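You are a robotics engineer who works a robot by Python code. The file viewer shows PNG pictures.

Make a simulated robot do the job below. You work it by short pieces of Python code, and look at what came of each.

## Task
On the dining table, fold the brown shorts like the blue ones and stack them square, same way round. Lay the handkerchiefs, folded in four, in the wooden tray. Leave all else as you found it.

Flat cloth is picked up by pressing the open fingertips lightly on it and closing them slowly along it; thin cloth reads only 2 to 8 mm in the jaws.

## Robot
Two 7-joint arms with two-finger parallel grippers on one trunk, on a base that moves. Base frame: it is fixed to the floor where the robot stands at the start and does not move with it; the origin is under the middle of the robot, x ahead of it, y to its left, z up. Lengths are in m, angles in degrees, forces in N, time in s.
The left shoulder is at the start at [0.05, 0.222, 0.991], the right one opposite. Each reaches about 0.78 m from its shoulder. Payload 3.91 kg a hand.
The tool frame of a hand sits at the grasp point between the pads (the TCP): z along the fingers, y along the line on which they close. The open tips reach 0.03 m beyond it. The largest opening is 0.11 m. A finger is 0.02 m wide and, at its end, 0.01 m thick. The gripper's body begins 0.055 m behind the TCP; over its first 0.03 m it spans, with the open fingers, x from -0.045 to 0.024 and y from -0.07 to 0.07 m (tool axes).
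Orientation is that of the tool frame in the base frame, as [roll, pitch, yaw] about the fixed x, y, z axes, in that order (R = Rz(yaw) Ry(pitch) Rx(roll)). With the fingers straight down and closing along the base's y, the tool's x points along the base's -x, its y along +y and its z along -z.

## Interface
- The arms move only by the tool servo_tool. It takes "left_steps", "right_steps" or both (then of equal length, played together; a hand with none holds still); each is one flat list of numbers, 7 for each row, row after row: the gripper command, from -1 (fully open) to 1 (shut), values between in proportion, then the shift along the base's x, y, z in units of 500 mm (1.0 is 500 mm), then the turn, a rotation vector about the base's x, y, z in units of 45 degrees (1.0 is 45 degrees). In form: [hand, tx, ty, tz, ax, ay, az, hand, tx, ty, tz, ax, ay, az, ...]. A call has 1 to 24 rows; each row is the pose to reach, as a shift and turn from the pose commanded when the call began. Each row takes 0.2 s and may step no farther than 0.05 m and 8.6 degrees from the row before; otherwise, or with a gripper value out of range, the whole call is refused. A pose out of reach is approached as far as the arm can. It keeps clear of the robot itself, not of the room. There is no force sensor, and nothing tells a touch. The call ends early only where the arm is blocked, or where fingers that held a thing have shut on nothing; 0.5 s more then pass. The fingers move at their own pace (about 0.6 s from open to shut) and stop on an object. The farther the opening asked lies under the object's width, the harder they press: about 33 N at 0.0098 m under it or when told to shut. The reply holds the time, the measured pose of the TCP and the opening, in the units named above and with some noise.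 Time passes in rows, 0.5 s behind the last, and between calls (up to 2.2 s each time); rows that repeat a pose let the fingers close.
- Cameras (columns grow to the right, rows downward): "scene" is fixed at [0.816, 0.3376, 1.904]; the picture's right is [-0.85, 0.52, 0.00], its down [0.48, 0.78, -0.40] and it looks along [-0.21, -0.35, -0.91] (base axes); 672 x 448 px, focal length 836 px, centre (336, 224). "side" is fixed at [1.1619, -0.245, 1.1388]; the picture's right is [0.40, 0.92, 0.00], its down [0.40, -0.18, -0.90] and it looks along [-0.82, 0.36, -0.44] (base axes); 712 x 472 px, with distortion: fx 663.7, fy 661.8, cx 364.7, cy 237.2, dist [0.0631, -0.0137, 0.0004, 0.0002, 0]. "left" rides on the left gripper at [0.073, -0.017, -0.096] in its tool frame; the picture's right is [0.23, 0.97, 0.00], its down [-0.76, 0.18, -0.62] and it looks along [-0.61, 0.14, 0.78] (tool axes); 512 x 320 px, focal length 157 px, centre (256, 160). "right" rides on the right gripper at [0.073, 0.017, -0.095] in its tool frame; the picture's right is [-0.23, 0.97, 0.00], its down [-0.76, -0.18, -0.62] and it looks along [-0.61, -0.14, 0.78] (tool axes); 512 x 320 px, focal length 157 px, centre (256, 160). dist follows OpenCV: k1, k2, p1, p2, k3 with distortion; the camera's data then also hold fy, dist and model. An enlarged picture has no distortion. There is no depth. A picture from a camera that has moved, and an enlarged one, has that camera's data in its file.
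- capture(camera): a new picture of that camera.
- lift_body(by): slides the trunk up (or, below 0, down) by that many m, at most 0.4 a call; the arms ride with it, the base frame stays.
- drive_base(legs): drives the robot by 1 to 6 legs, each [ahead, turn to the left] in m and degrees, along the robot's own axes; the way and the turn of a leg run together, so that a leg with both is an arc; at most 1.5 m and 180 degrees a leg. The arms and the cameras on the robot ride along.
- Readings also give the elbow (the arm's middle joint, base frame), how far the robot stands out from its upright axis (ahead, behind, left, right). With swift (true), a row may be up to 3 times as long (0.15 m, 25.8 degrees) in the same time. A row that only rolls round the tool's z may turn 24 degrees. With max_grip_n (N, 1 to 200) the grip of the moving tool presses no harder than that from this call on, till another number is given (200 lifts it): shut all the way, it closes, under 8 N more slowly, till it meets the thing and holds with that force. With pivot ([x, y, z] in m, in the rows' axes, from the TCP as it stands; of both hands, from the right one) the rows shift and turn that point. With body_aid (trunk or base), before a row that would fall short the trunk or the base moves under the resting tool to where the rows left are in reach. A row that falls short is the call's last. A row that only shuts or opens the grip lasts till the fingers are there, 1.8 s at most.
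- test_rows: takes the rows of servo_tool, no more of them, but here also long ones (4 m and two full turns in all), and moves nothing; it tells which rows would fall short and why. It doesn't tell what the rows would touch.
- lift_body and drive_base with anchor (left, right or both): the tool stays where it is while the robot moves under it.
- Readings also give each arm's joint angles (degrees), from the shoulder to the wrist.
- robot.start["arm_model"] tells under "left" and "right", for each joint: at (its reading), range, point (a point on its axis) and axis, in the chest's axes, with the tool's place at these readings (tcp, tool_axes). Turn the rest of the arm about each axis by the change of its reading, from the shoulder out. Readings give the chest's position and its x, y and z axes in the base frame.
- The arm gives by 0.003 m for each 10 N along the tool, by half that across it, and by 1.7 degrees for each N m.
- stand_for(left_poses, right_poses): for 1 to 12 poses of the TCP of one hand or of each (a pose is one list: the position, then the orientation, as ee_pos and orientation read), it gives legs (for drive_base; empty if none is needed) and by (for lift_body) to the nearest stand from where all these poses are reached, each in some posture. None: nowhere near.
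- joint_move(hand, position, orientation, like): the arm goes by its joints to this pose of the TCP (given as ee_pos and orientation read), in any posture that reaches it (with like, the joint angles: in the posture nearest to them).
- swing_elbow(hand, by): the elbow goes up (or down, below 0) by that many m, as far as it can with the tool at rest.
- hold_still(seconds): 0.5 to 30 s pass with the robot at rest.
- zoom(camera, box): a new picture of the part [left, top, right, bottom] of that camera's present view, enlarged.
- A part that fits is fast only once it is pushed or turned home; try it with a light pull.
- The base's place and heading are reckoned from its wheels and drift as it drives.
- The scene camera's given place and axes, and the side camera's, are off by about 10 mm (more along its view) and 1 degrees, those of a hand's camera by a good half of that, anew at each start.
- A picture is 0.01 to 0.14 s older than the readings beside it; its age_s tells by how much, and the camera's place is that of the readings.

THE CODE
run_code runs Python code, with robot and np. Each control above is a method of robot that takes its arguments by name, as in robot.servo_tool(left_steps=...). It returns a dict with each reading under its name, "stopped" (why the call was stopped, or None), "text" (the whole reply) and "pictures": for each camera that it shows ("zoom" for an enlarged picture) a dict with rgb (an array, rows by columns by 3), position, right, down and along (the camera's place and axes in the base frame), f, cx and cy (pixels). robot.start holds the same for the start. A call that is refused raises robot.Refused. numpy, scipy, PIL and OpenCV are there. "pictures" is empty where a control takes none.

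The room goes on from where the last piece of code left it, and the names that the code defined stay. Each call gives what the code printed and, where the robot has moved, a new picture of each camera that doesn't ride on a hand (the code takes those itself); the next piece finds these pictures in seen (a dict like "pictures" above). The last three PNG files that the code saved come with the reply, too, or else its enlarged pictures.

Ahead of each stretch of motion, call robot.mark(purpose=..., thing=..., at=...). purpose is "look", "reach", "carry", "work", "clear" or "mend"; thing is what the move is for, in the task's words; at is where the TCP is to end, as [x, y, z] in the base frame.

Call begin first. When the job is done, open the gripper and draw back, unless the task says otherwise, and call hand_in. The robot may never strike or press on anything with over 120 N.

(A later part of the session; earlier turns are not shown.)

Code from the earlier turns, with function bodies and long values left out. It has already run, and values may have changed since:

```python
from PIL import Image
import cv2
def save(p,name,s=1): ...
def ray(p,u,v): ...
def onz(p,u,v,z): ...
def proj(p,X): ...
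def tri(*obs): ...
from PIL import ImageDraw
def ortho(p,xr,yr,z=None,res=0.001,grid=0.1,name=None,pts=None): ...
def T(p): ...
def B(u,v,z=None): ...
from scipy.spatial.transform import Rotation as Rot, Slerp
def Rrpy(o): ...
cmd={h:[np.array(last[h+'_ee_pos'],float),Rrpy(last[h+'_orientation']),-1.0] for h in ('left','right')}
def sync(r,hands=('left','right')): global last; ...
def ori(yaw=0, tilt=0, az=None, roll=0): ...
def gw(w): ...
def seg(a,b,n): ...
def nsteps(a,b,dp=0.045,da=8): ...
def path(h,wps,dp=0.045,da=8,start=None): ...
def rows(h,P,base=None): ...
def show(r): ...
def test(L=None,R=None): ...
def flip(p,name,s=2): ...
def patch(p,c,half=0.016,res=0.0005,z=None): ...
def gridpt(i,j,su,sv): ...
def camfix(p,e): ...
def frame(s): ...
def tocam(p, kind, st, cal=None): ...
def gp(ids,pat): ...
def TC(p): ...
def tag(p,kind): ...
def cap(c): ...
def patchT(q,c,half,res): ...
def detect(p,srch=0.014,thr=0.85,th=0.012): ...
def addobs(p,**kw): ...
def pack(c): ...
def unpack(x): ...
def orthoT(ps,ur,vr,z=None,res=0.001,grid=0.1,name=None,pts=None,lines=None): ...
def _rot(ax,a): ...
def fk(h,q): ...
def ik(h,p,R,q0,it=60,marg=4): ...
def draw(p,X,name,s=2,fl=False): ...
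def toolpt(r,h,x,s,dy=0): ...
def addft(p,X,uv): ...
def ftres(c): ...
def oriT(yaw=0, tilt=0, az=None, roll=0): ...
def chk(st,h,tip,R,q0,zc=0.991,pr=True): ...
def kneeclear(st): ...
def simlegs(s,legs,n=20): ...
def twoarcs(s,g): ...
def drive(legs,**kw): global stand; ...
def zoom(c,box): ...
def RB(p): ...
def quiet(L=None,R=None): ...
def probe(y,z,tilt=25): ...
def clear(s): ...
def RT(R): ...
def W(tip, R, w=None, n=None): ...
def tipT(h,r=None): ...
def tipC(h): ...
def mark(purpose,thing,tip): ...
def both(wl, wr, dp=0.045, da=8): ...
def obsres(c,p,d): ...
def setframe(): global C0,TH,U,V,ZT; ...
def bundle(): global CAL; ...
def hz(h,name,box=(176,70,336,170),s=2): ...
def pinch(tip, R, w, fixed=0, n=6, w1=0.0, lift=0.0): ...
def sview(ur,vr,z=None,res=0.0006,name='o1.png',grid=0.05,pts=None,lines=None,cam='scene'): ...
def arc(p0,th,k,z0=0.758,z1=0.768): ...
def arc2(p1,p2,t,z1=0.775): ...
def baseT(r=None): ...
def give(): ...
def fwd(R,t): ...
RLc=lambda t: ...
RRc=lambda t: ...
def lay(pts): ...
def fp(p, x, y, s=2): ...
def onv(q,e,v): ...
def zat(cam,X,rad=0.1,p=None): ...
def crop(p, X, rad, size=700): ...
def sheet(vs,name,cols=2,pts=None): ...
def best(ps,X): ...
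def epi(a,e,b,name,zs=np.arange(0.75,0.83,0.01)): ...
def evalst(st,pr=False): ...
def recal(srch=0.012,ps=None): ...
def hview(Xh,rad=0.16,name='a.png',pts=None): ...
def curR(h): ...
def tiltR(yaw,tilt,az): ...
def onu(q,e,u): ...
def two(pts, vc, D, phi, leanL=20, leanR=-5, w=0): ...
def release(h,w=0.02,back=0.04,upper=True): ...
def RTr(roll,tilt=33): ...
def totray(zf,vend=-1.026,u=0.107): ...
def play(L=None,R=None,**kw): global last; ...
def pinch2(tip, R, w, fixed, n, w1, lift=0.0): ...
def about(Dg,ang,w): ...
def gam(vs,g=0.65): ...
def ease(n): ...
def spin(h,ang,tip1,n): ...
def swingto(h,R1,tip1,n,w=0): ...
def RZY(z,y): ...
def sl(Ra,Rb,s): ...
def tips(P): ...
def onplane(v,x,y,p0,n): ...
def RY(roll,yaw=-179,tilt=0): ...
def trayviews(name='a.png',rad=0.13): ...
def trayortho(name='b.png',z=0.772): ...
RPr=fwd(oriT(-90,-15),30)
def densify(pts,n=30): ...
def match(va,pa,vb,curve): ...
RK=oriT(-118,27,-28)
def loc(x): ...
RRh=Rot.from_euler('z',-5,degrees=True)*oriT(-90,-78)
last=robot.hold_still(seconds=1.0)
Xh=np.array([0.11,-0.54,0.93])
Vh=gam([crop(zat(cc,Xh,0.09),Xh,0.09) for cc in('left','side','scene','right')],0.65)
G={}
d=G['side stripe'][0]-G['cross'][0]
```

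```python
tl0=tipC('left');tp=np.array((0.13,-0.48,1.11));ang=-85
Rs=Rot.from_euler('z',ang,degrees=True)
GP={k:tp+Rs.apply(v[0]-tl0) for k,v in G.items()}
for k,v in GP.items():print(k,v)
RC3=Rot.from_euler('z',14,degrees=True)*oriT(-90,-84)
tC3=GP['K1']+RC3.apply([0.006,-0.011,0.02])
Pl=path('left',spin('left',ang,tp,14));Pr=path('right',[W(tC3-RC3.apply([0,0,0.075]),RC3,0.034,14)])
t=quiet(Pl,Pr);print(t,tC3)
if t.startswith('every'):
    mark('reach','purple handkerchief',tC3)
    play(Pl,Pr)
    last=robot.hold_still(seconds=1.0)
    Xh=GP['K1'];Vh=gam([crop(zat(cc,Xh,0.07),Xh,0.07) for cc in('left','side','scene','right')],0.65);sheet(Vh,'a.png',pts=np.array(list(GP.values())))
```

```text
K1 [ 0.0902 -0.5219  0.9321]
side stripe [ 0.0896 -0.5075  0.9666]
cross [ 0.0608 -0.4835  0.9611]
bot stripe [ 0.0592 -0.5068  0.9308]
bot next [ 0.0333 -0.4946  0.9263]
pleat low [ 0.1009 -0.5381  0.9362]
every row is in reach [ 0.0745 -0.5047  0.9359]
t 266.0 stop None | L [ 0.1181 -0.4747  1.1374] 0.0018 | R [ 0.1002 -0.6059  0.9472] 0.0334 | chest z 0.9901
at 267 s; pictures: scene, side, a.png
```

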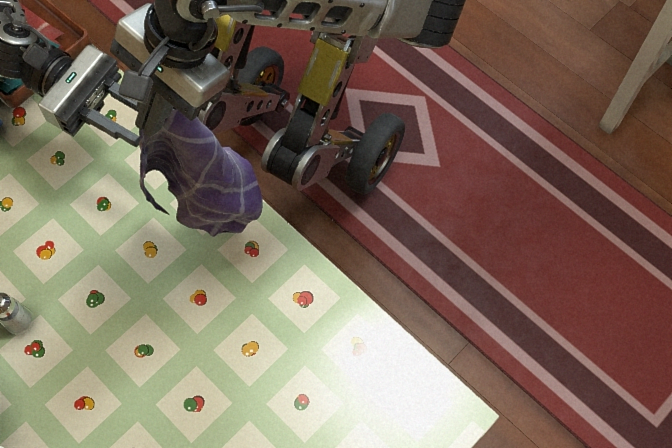

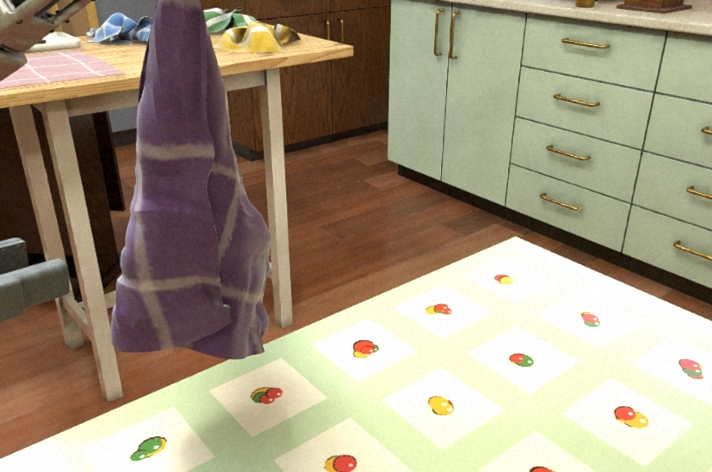

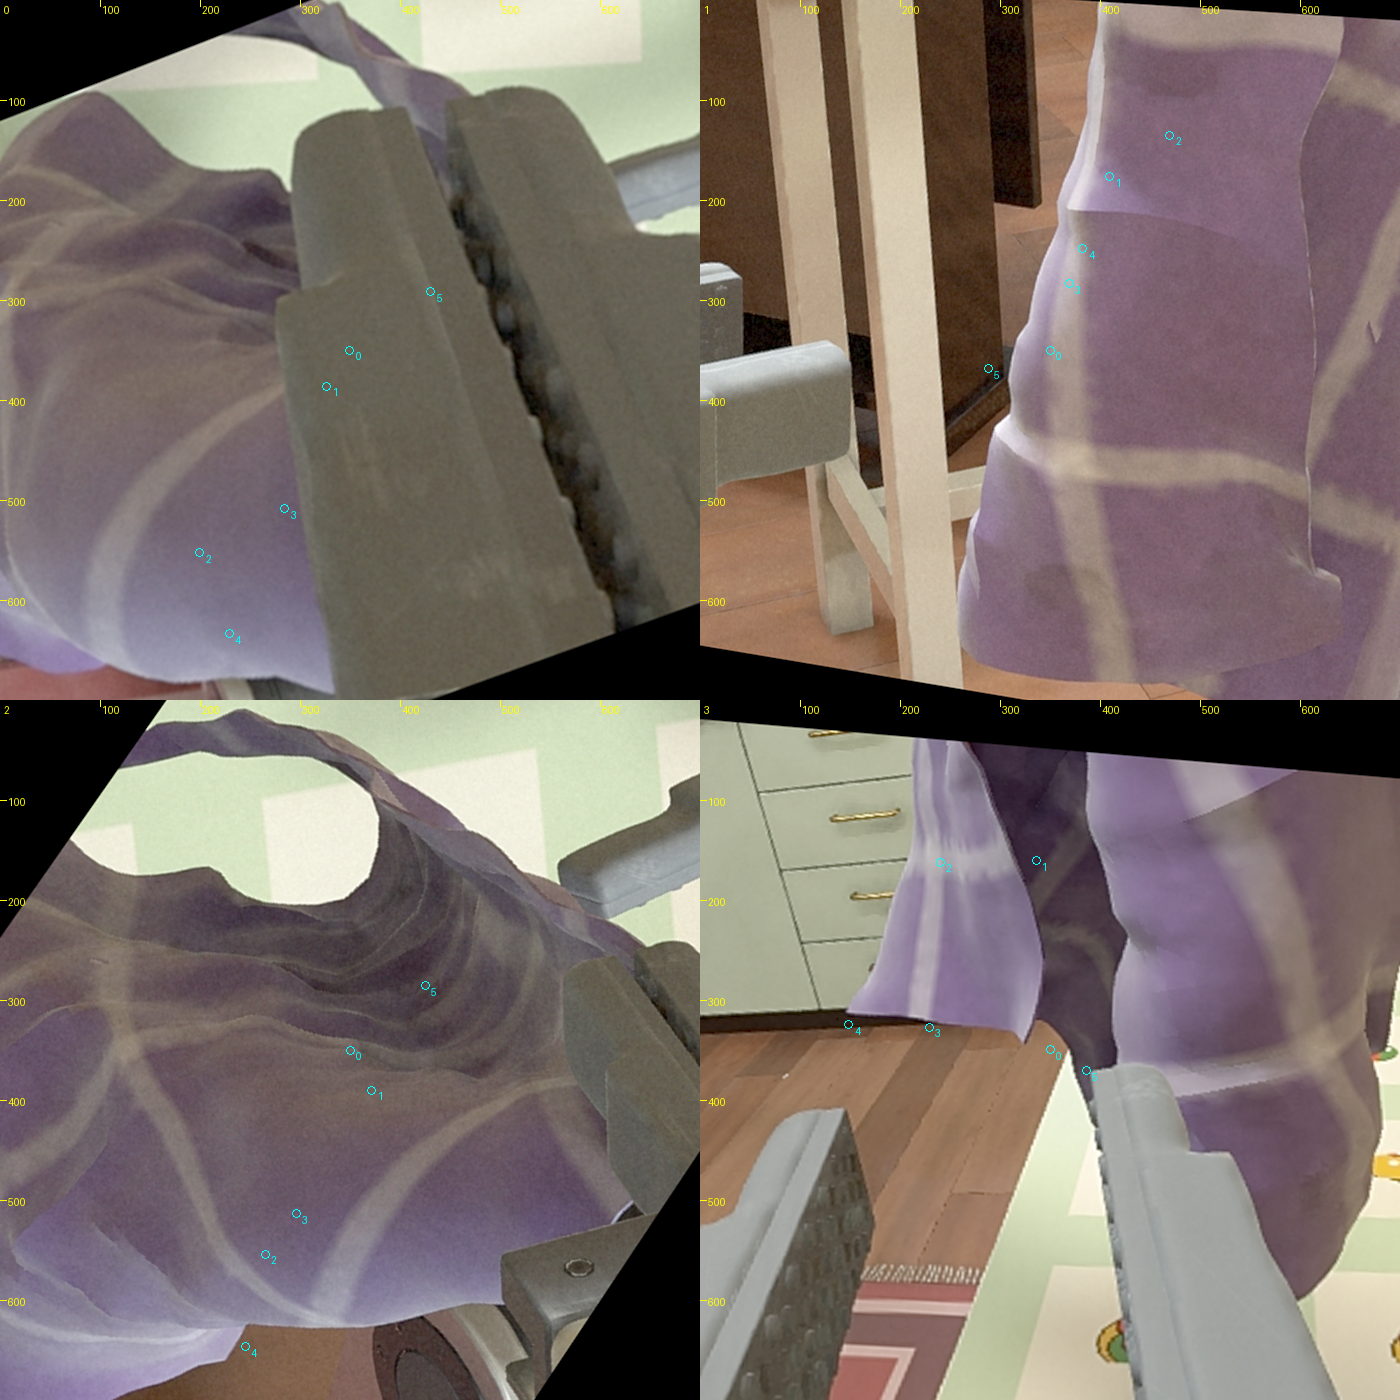

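```python
K1=GP['K1']+RC3.apply([0.001,-0.0045,0])
tC3=K1+RC3.apply([0.007,-0.010,0.023])
Pr=path('right',[W(tC3-RC3.apply([0,0,0.04]),RC3,0.034,2),W(tC3,RC3,0.034,3),W(tC3,RC3,0.034,1),W(tC3,RC3,0.02,1),W(tC3,RC3,0.008,1),W(tC3,RC3,0,1)])
t=quiet(R=Pr);print(t)
if t.startswith('every'):
    play(R=Pr)
    Xh=tC3;Vh=gam([crop(zat(cc,Xh,0.05),Xh,0.05) for cc in('right','side')],0.6);sheet(Vh,'a.png')
```

```text
every row is in reach
t 271.4 stop None | L [ 0.1182 -0.4747  1.1373] 0.0018 | R [ 0.0781 -0.5311  0.9406] 0.0018 | chest z 0.9901
at 272 s; pictures: scene, side, a.png
```

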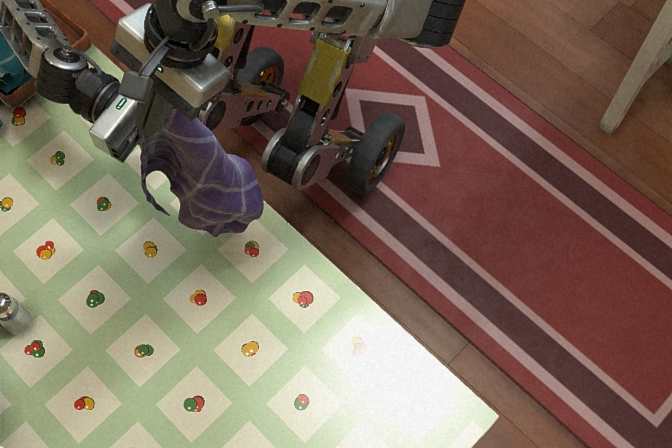

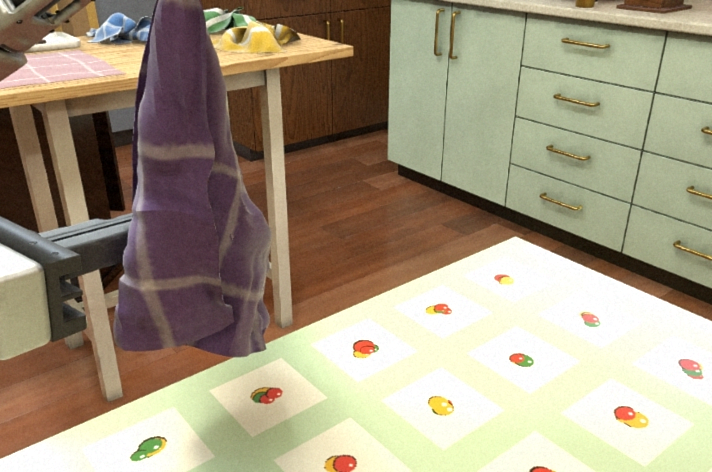

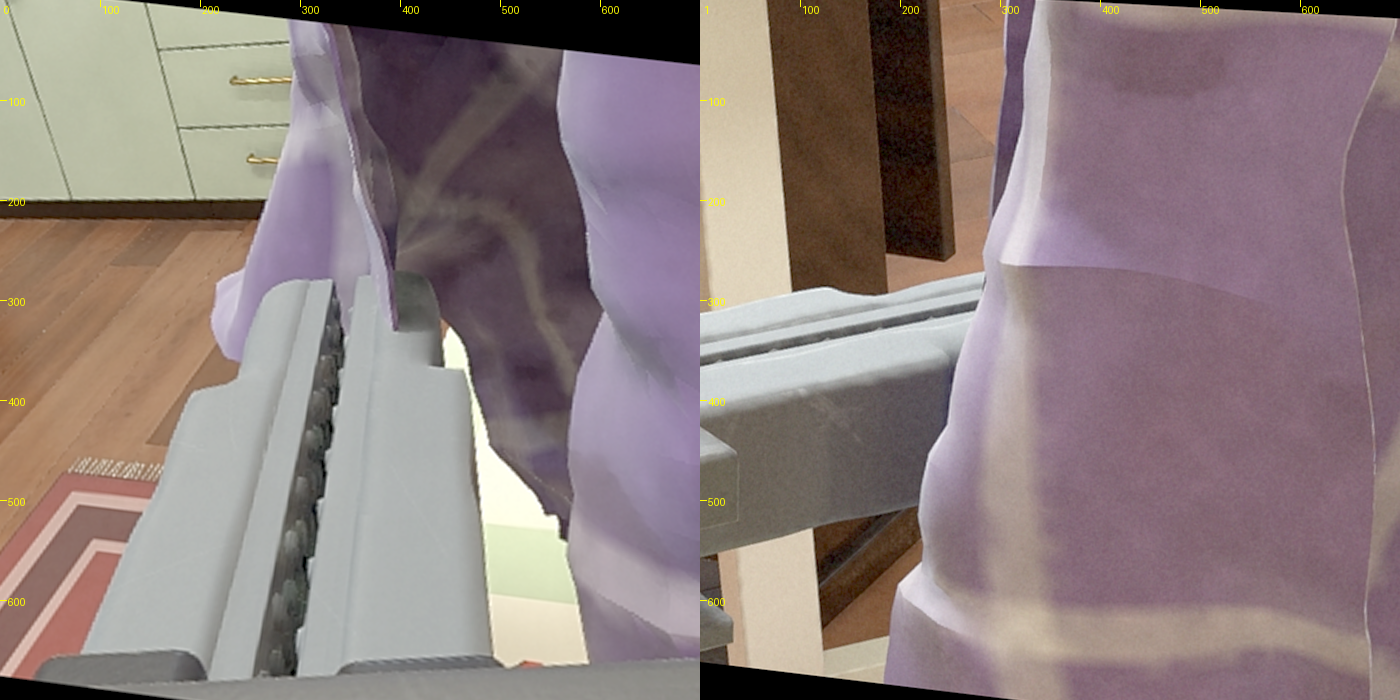

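```python
RLs=fwd(oriT(-86,8),15);RRs=fwd(oriT(-86,-12),15)
Rl0=curR('left');Rr0=curR('right')
wl=[W((0.125,-0.475,1.105),sl(Rl0,RLs,.33),0),W((0.11,-0.46,1.08),sl(Rl0,RLs,.66),0),W((0.085,-0.449,1.05),RLs,0)]
wr=[W((0.08,-0.56,0.955),sl(Rr0,RRs,.3),0),W((0.09,-0.61,0.995),sl(Rr0,RRs,.62),0),W((0.095,-0.627,1.05),RRs,0)]
Pl,Pr=both(wl,wr,dp=0.03)
print(np.linalg.norm(tips(Pl)-tips(Pr),axis=1).round(3))
def sheetview(name='b.png'):
    p=cap('side');q=TC(p)
    a,b=tipT('left'),tipT('right');vv=np.arange(-0.38,-0.70,-0.0005);zz=np.arange(1.10,0.78,-0.0005)
    A,Z=np.meshgrid(vv,zz);Uu=a[0]+(A-a[1])*(b[0]-a[0])/(b[1]-a[1])
    uv=proj(q,np.c_[Uu.ravel(),A.ravel(),Z.ravel()])
    im=cv2.remap(p['rgb'],(uv[:,0]-.5).reshape(A.shape).astype(np.float32),(uv[:,1]-.5).reshape(A.shape).astype(np.float32),cv2.INTER_CUBIC)
    I=Image.fromarray(np.clip(255*(im/255.)**0.6,0,255).astype(np.uint8)).resize((960,960));d=ImageDraw.Draw(I)
    for k in range(0,17):
        d.line([(k*60,0),(k*60,960)],fill=(0,0,255));d.text((k*60+2,2),'%.2f'%(-0.38-0.02*k),fill=(255,0,255));d.line([(0,k*60),(960,k*60)],fill=(0,0,255));d.text((2,k*60+2),'%.2f'%(1.10-0.02*k),fill=(255,0,255))
    I.save(name)
t=quiet(Pl,Pr);print(t)
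if t.startswith('every'):
    mark('work','purple handkerchief',(0.095,-0.627,1.05))
    play(Pl,Pr)
    Xh=np.array([0.09,-0.535,0.95]);Vh=gam([crop(zat(cc,Xh,0.17),Xh,0.17) for cc in('left','side','scene','right')],0.7);sheet(Vh,'a.png');sheetview()
```

```text
[0.18  0.178 0.177 0.178 0.172 0.169 0.17  0.174 0.17  0.169 0.172 0.178]
every row is in reach
t 275.3 stop None | L [ 0.0764 -0.4439  1.0788] 0.0018 | R [ 0.0884 -0.6329  1.079 ] 0.0018 | chest z 0.9913
at 276 s; pictures: scene, side, a.png, b.png
```

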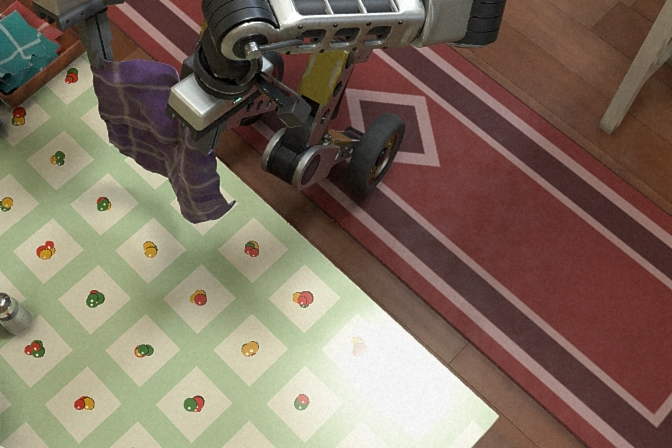

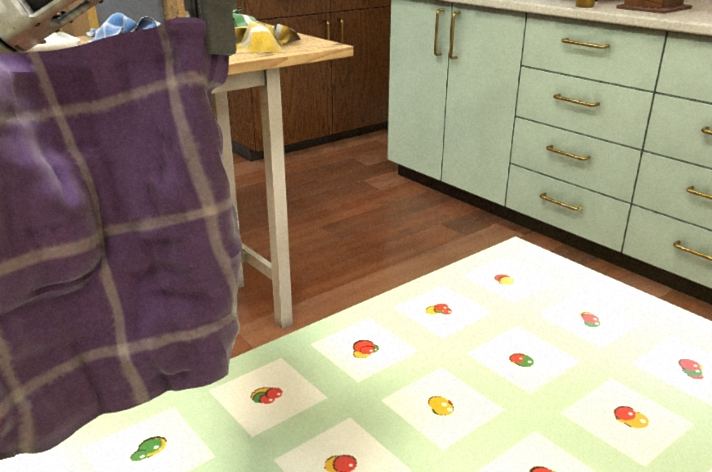

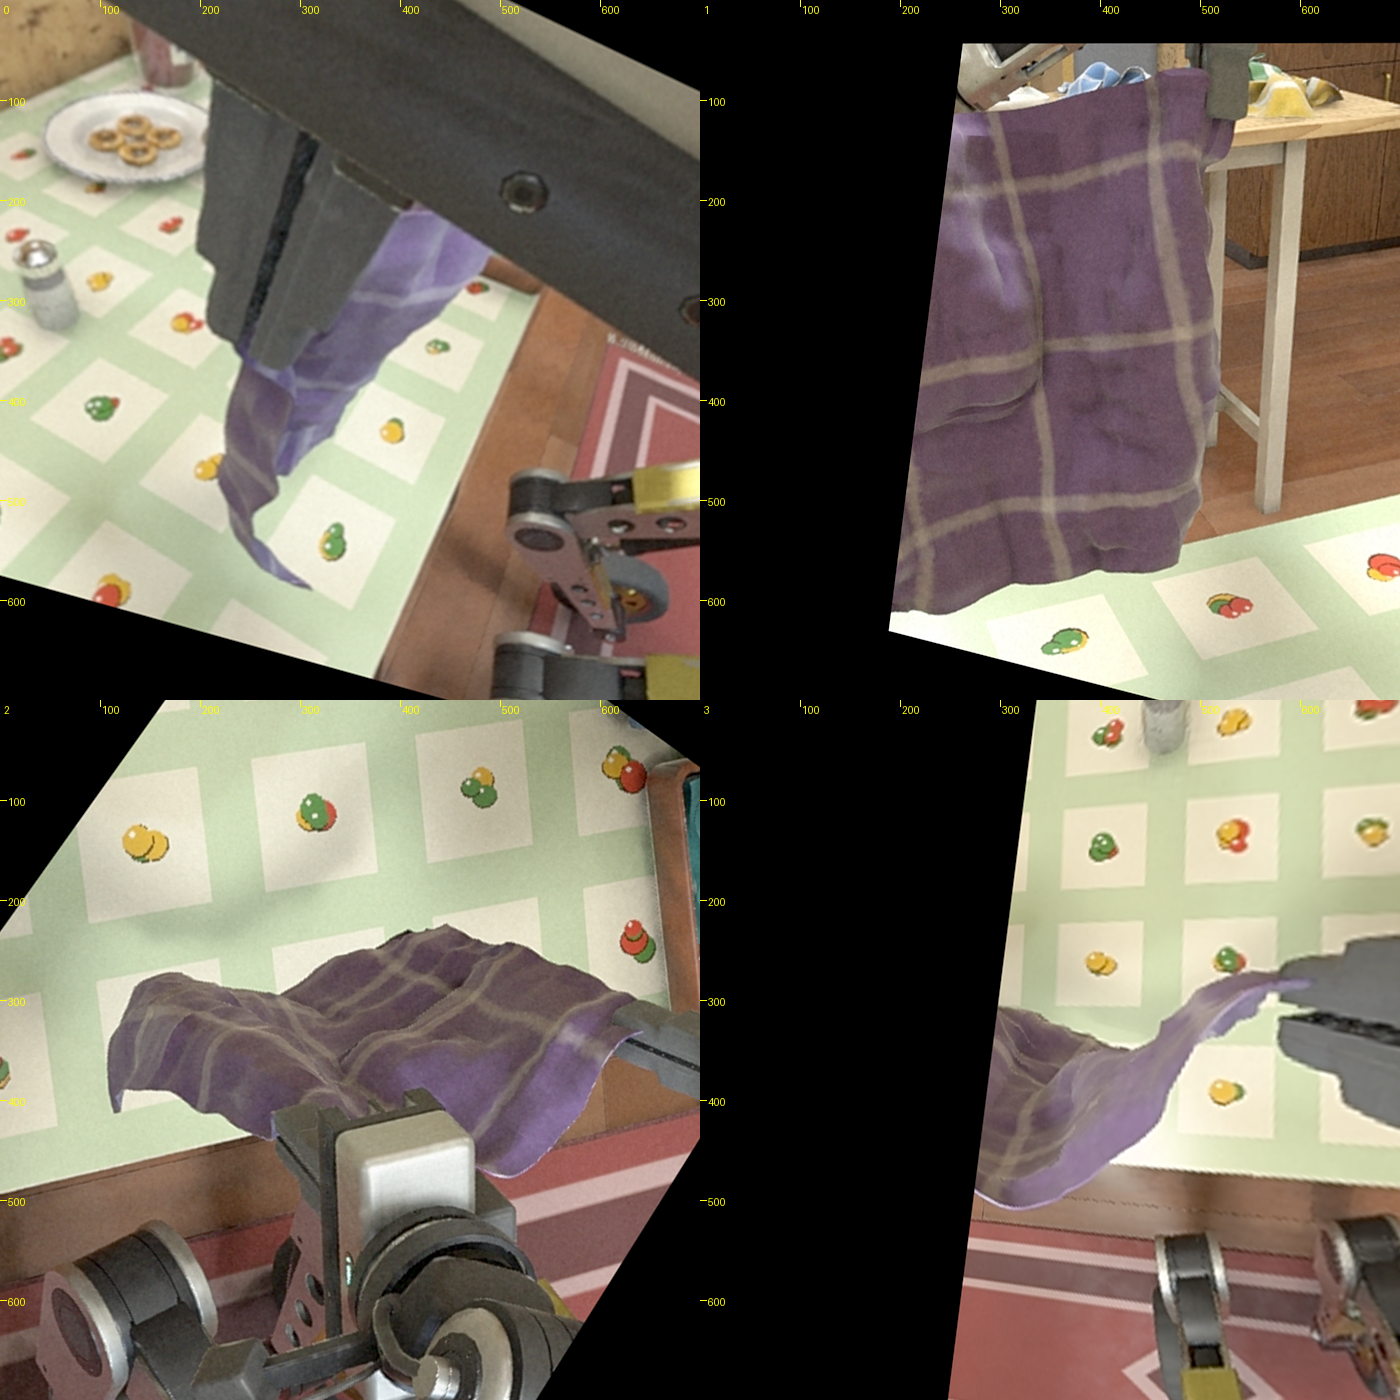

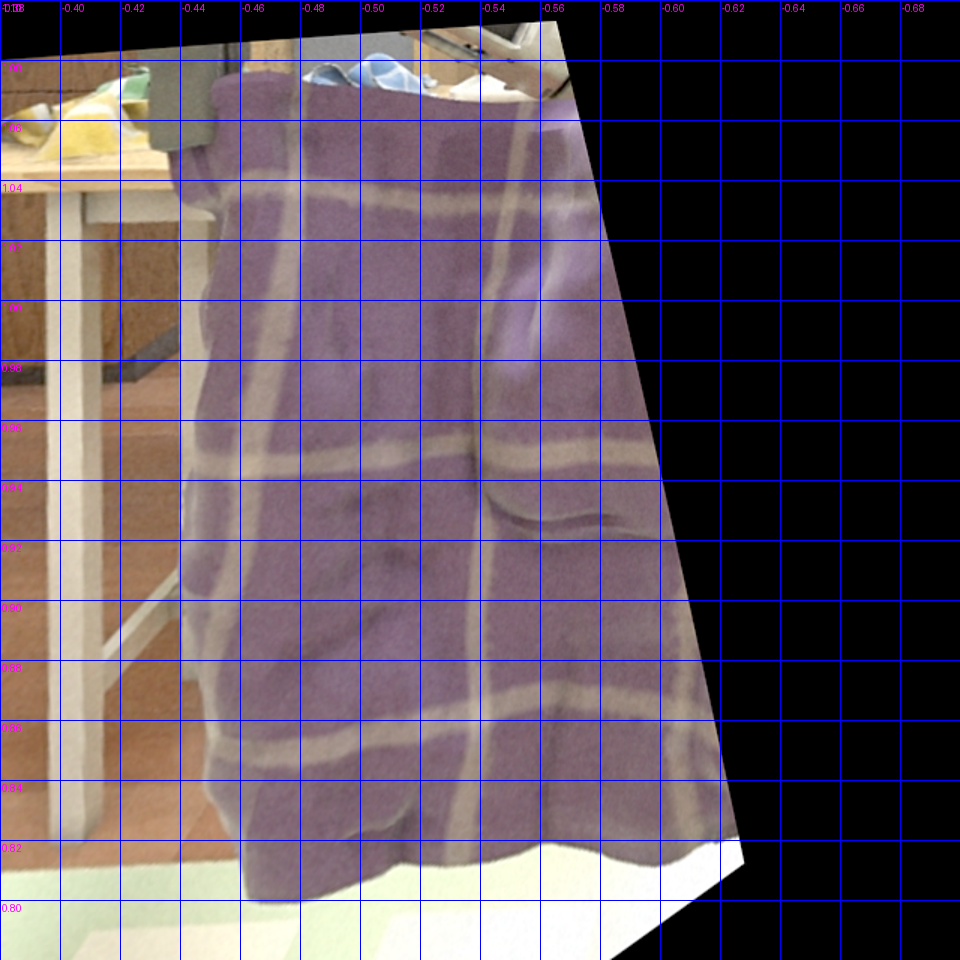

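```python
wl,wr=two([(0.06,1.04,15),(0.02,1.025,15)],-0.538,0.207,4,leanL=10,leanR=-12)
Pl,Pr=both(wl,wr,dp=0.018)
t=quiet(Pl,Pr);print(len(Pl),t)
if t.startswith('every'):
    mark('work','purple handkerchief',(0.03,-0.645,1.025))
    play(Pl,Pr);give()
    Xh=np.array([0.03,-0.54,0.92]);Vh=gam([crop(zat(cc,Xh,0.17),Xh,0.17) for cc in('left','side','scene','right')],0.7);sheet(Vh,'a.png');sheetview()
```

```text
5 every row is in reach
t 277.4 stop None | L [ 0.0051 -0.4358  1.0538] 0.0018 | R [ 0.0207 -0.6532  1.0532] 0.0018 | chest z 0.9899
left [ 0.0131 -0.4404  1.0252] [ 0.0913 -0.1113  0.2414] [0.02 0.13 0.09]
right [ 0.0279 -0.6465  1.0249] [ 0.5187  0.3248 -0.1286] [-0.01 -0.2  -0.18]
at 278 s; pictures: scene, side, a.png, b.png
```

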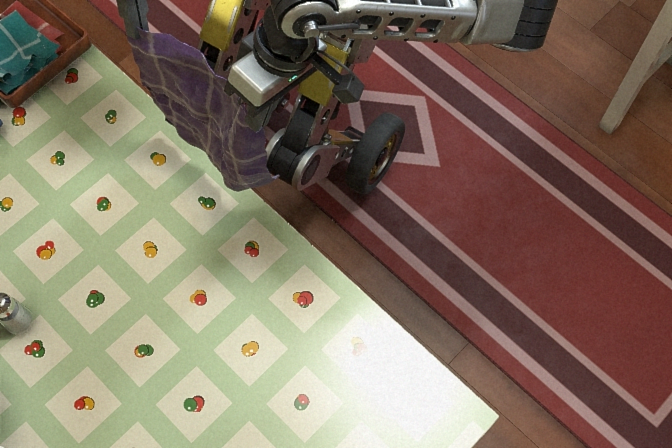

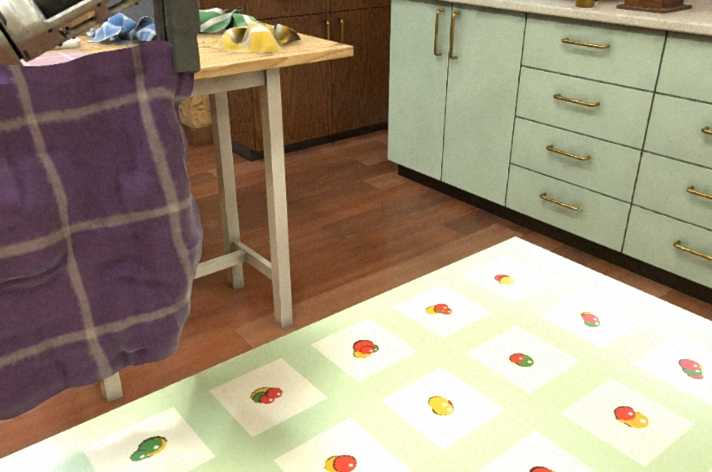

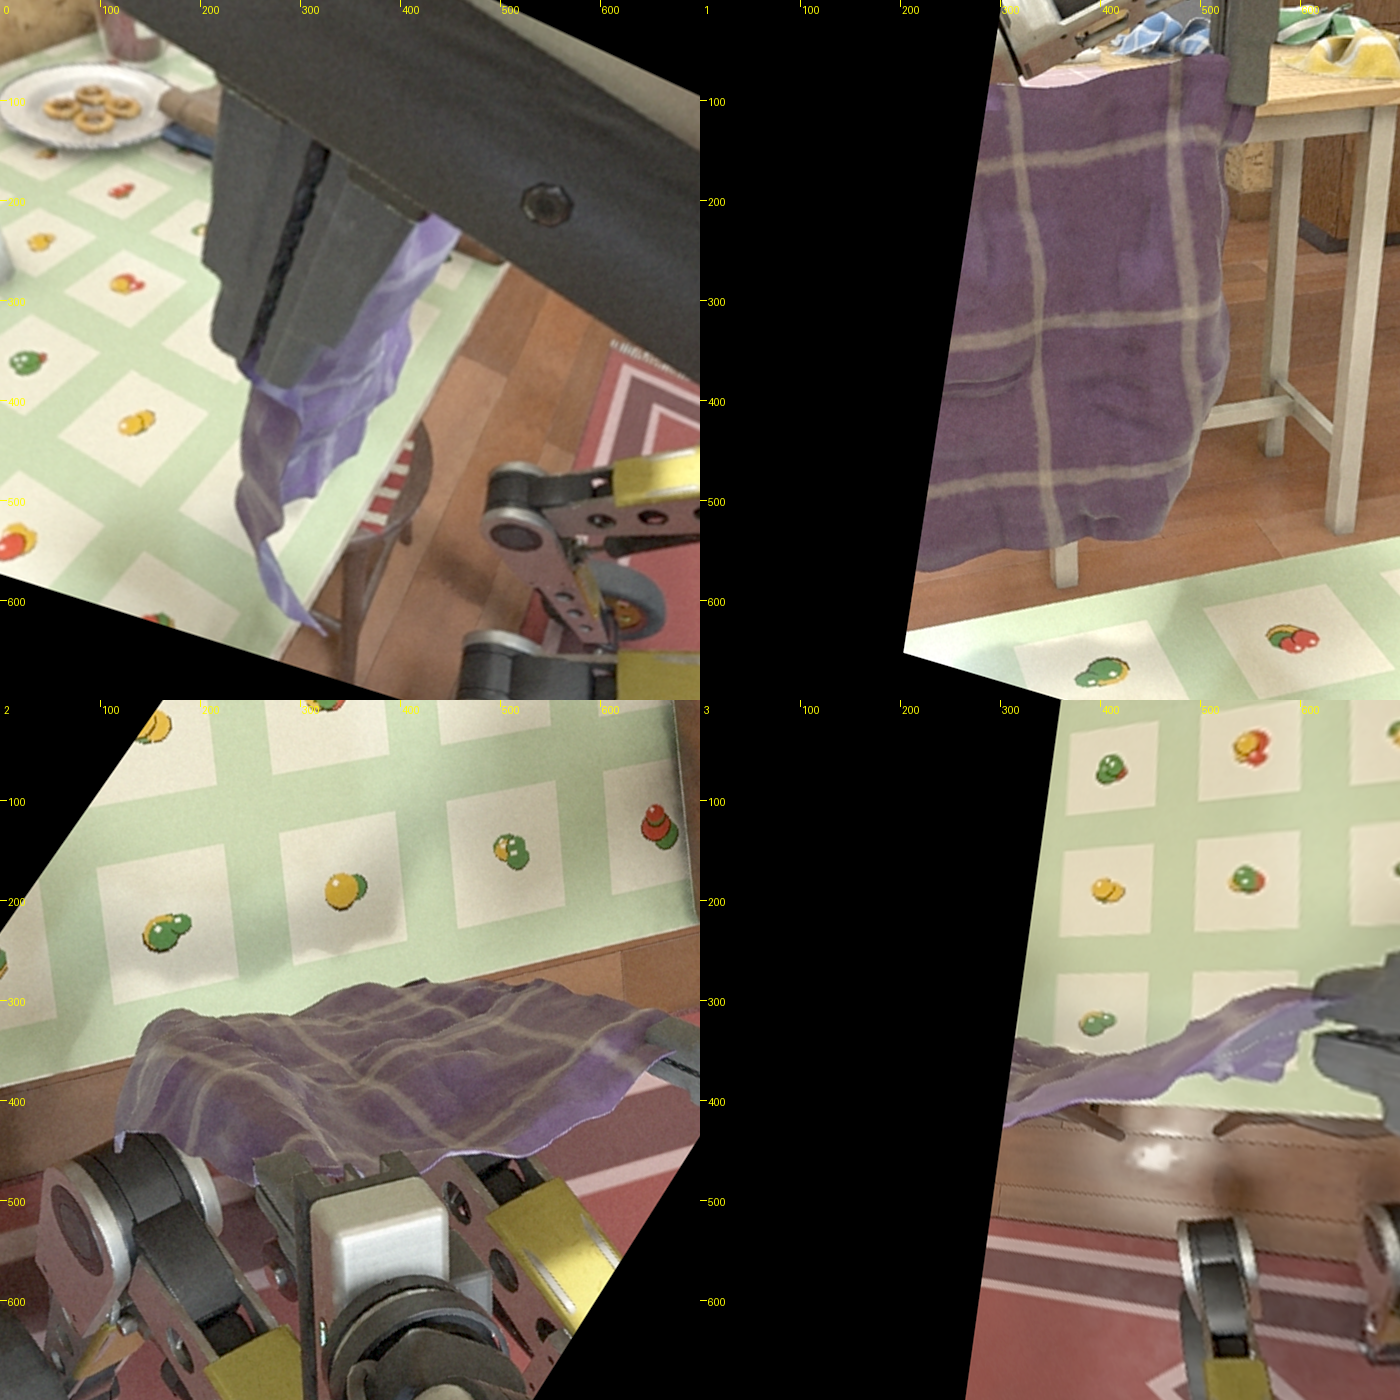

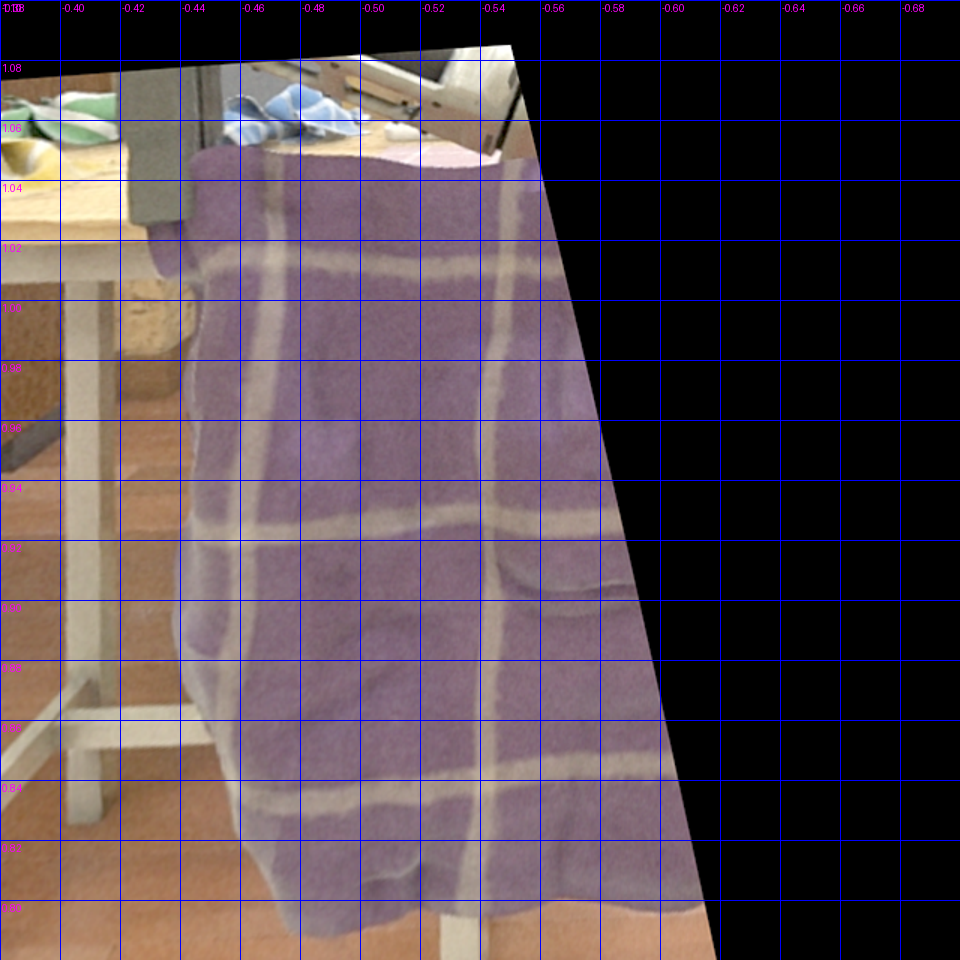

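```python
wl,wr=two([(-0.035,0.975,12),(-0.035,0.925,10),(0.05,0.908,8),(0.14,0.875,8),(0.214,0.825,8)],-0.538,0.213,3,leanL=10,leanR=-12)
Pl,Pr=both(wl,wr,dp=0.028)
r=test(Pl,Pr);print(len(Pl))
if r['text'].startswith('every'):
    mark('work','purple handkerchief',(0.22,-0.638,0.825))
    play(Pl,Pr);give()
    ps=sview((-0.02,0.28),(-0.72,-0.36),res=0.0004,grid=0.02,name='a.png')
    Xh=np.array([0.1,-0.54,0.77]);Vh=gam([crop(zat(cc,Xh,0.17),Xh,0.17) for cc in('left','right')],0.7);sheet(Vh,'b.png')
```

```text
every row is in reach
17
t 283.8 stop None | L [ 0.2032 -0.4208  0.8545] 0.0018 | R [ 0.216  -0.6452  0.8537] 0.0018 | chest z 0.9906
left [ 0.2076 -0.4259  0.8253] [-0.6269 -0.1906  0.2652] [-0.04 -0.2  -0.16]
right [ 0.2199 -0.639   0.8246] [ 0.4657 -0.5881 -0.3824] [-0.28 -0.34 -0.04]
at 284 s; pictures: scene, side, a.png, b.png
```

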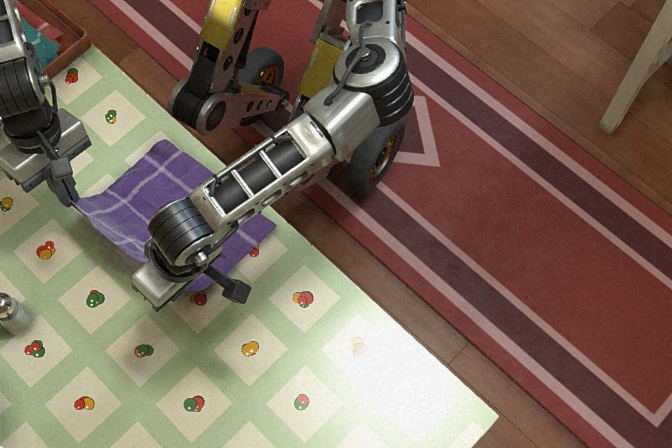

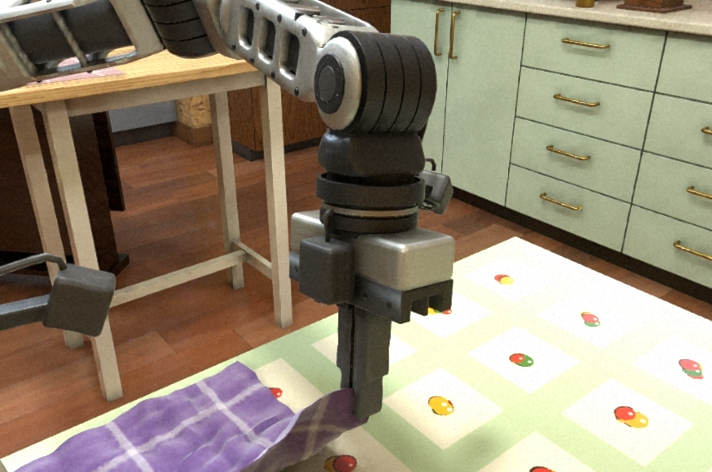

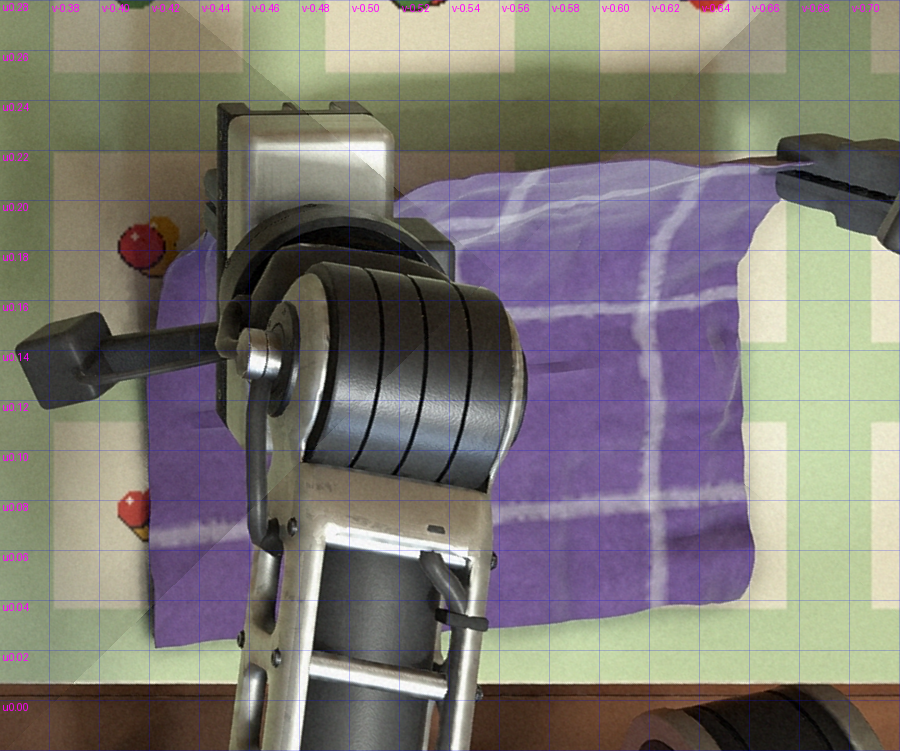

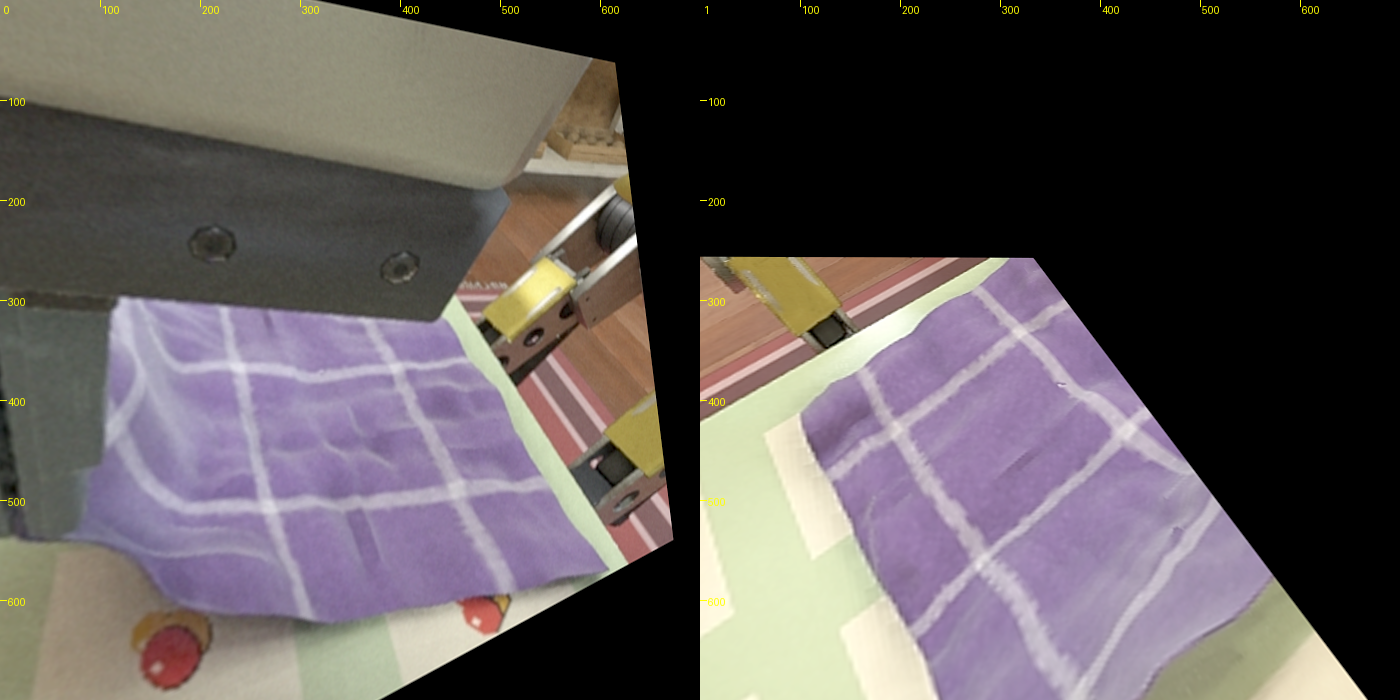

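```python
wl,wr=two([(0.187,0.838,16),(0.145,0.838,26),(0.105,0.812,38),(0.079,0.785,46),(0.071,0.772,48)],-0.535,0.213,4.3,leanL=10,leanR=-10)
Pl,Pr=both(wl,wr,dp=0.03)
r=test(Pl,Pr);print(len(Pl))
if r['text'].startswith('every'):
    mark('work','purple handkerchief',(0.079,-0.643,0.772))
    play(Pl,Pr);give()
    ps=sview((-0.02,0.24),(-0.72,-0.38),res=0.0004,grid=0.02,name='a.png')
    Xh=np.array([0.07,-0.44,0.76]);Xg=np.array([0.07,-0.64,0.76]);Vh=gam([crop(zat('left',Xh,0.08),Xh,0.08),crop(zat('right',Xg,0.08),Xg,0.08),crop(zat('side',Xh,0.08),Xh,0.08),crop(zat('scene',Xg,0.08),Xg,0.08)],0.7);sheet(Vh,'b.png')
```

```text
every row is in reach
9
t 286.1 stop None | L [ 0.0404 -0.4277  0.7923] 0.0018 | R [ 0.0573 -0.6499  0.7918] 0.0018 | chest z 0.9898
left [ 0.0627 -0.4313  0.7726] [-0.3974 -0.2771  0.5572] [-0.01 -0.07 -0.03]
right [ 0.0789 -0.6431  0.7721] [-0.1432  0.3172  0.1312] [ 0.05 -0.27  0.  ]
at 286 s; pictures: scene, side, a.png, b.png
```

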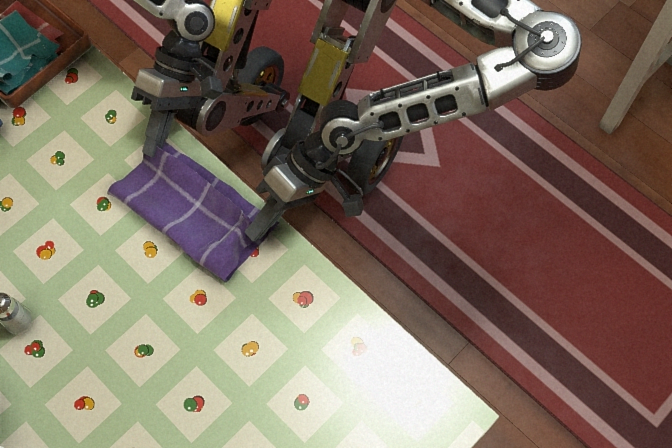

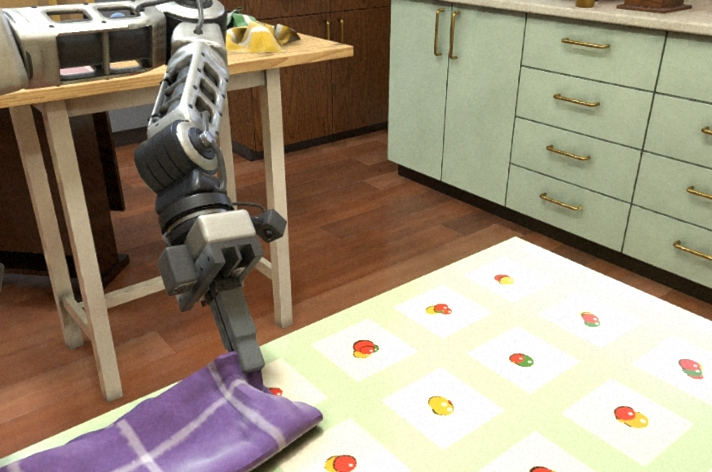

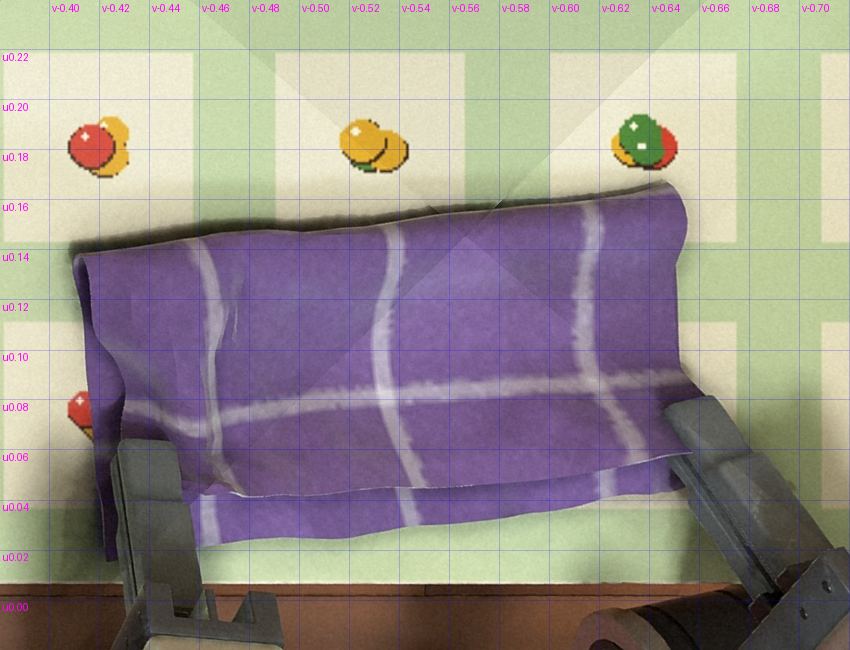

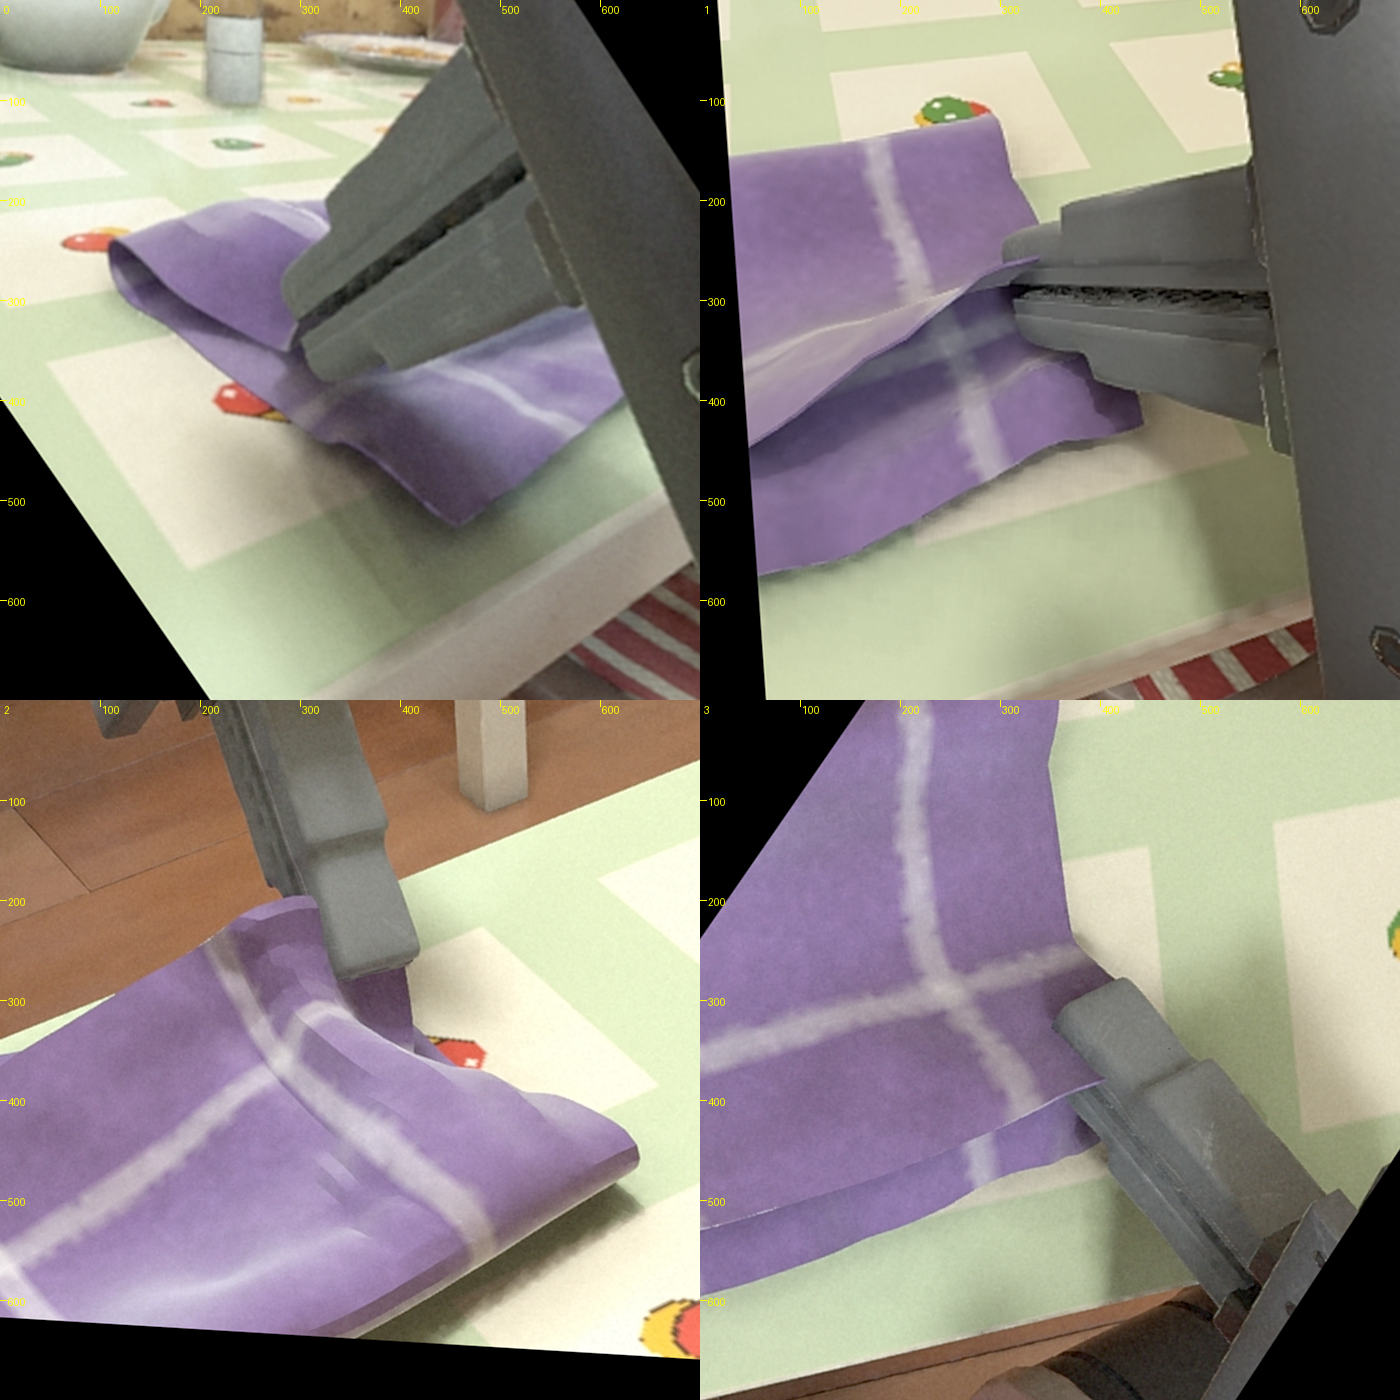

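```python
wl,wr=two([(0.058,0.768,48,2)],-0.5375,0.215,5.2,leanL=10,leanR=-10)
Pl,Pr=both(wl,wr)
sv={h:list(cmd[h]) for h in cmd}
cmd['left']=list(Pl[-1]);cmd['right']=list(Pr[-1])
Pl+=path('left',release('left'));Pr+=path('right',release('right'))
Rr1=curR('right');cmd.update(sv)
RE=oriT(-175,0,0,2.5)
Pr2=path('right',[W((0.065,-0.655,0.815),sl(Rr1,RE,.4),0.03),W((0.10,-0.645,0.80),RE,0.0355)],start=Pr[-1],da=8.4)
Pl2=path('left',[W((0.0,-0.36,0.87),fwd(oriT(-85,20),30),0.03,len(Pr2))],start=Pl[-1])
r=test(Pl+Pl2,Pr+Pr2);print(len(Pr),len(Pr2))
if r['text'].startswith('every'):
    mark('clear','purple handkerchief',tips(Pr)[-1]);play(Pl,Pr)
    if last['left_width']>0.015 and last['right_width']>0.015:
        s0=sview((-0.02,0.22),(-0.72,-0.38),res=0.0004,grid=0.02,name='a.png')
```

```text
every row is in reach
8 13
t 288.1 stop None | L [ 0.0011 -0.4263  0.8204] 0.0198 | R [ 0.0238 -0.6646  0.8202] 0.0198 | chest z 0.99
at 288 s; pictures: scene, side, a.png
```

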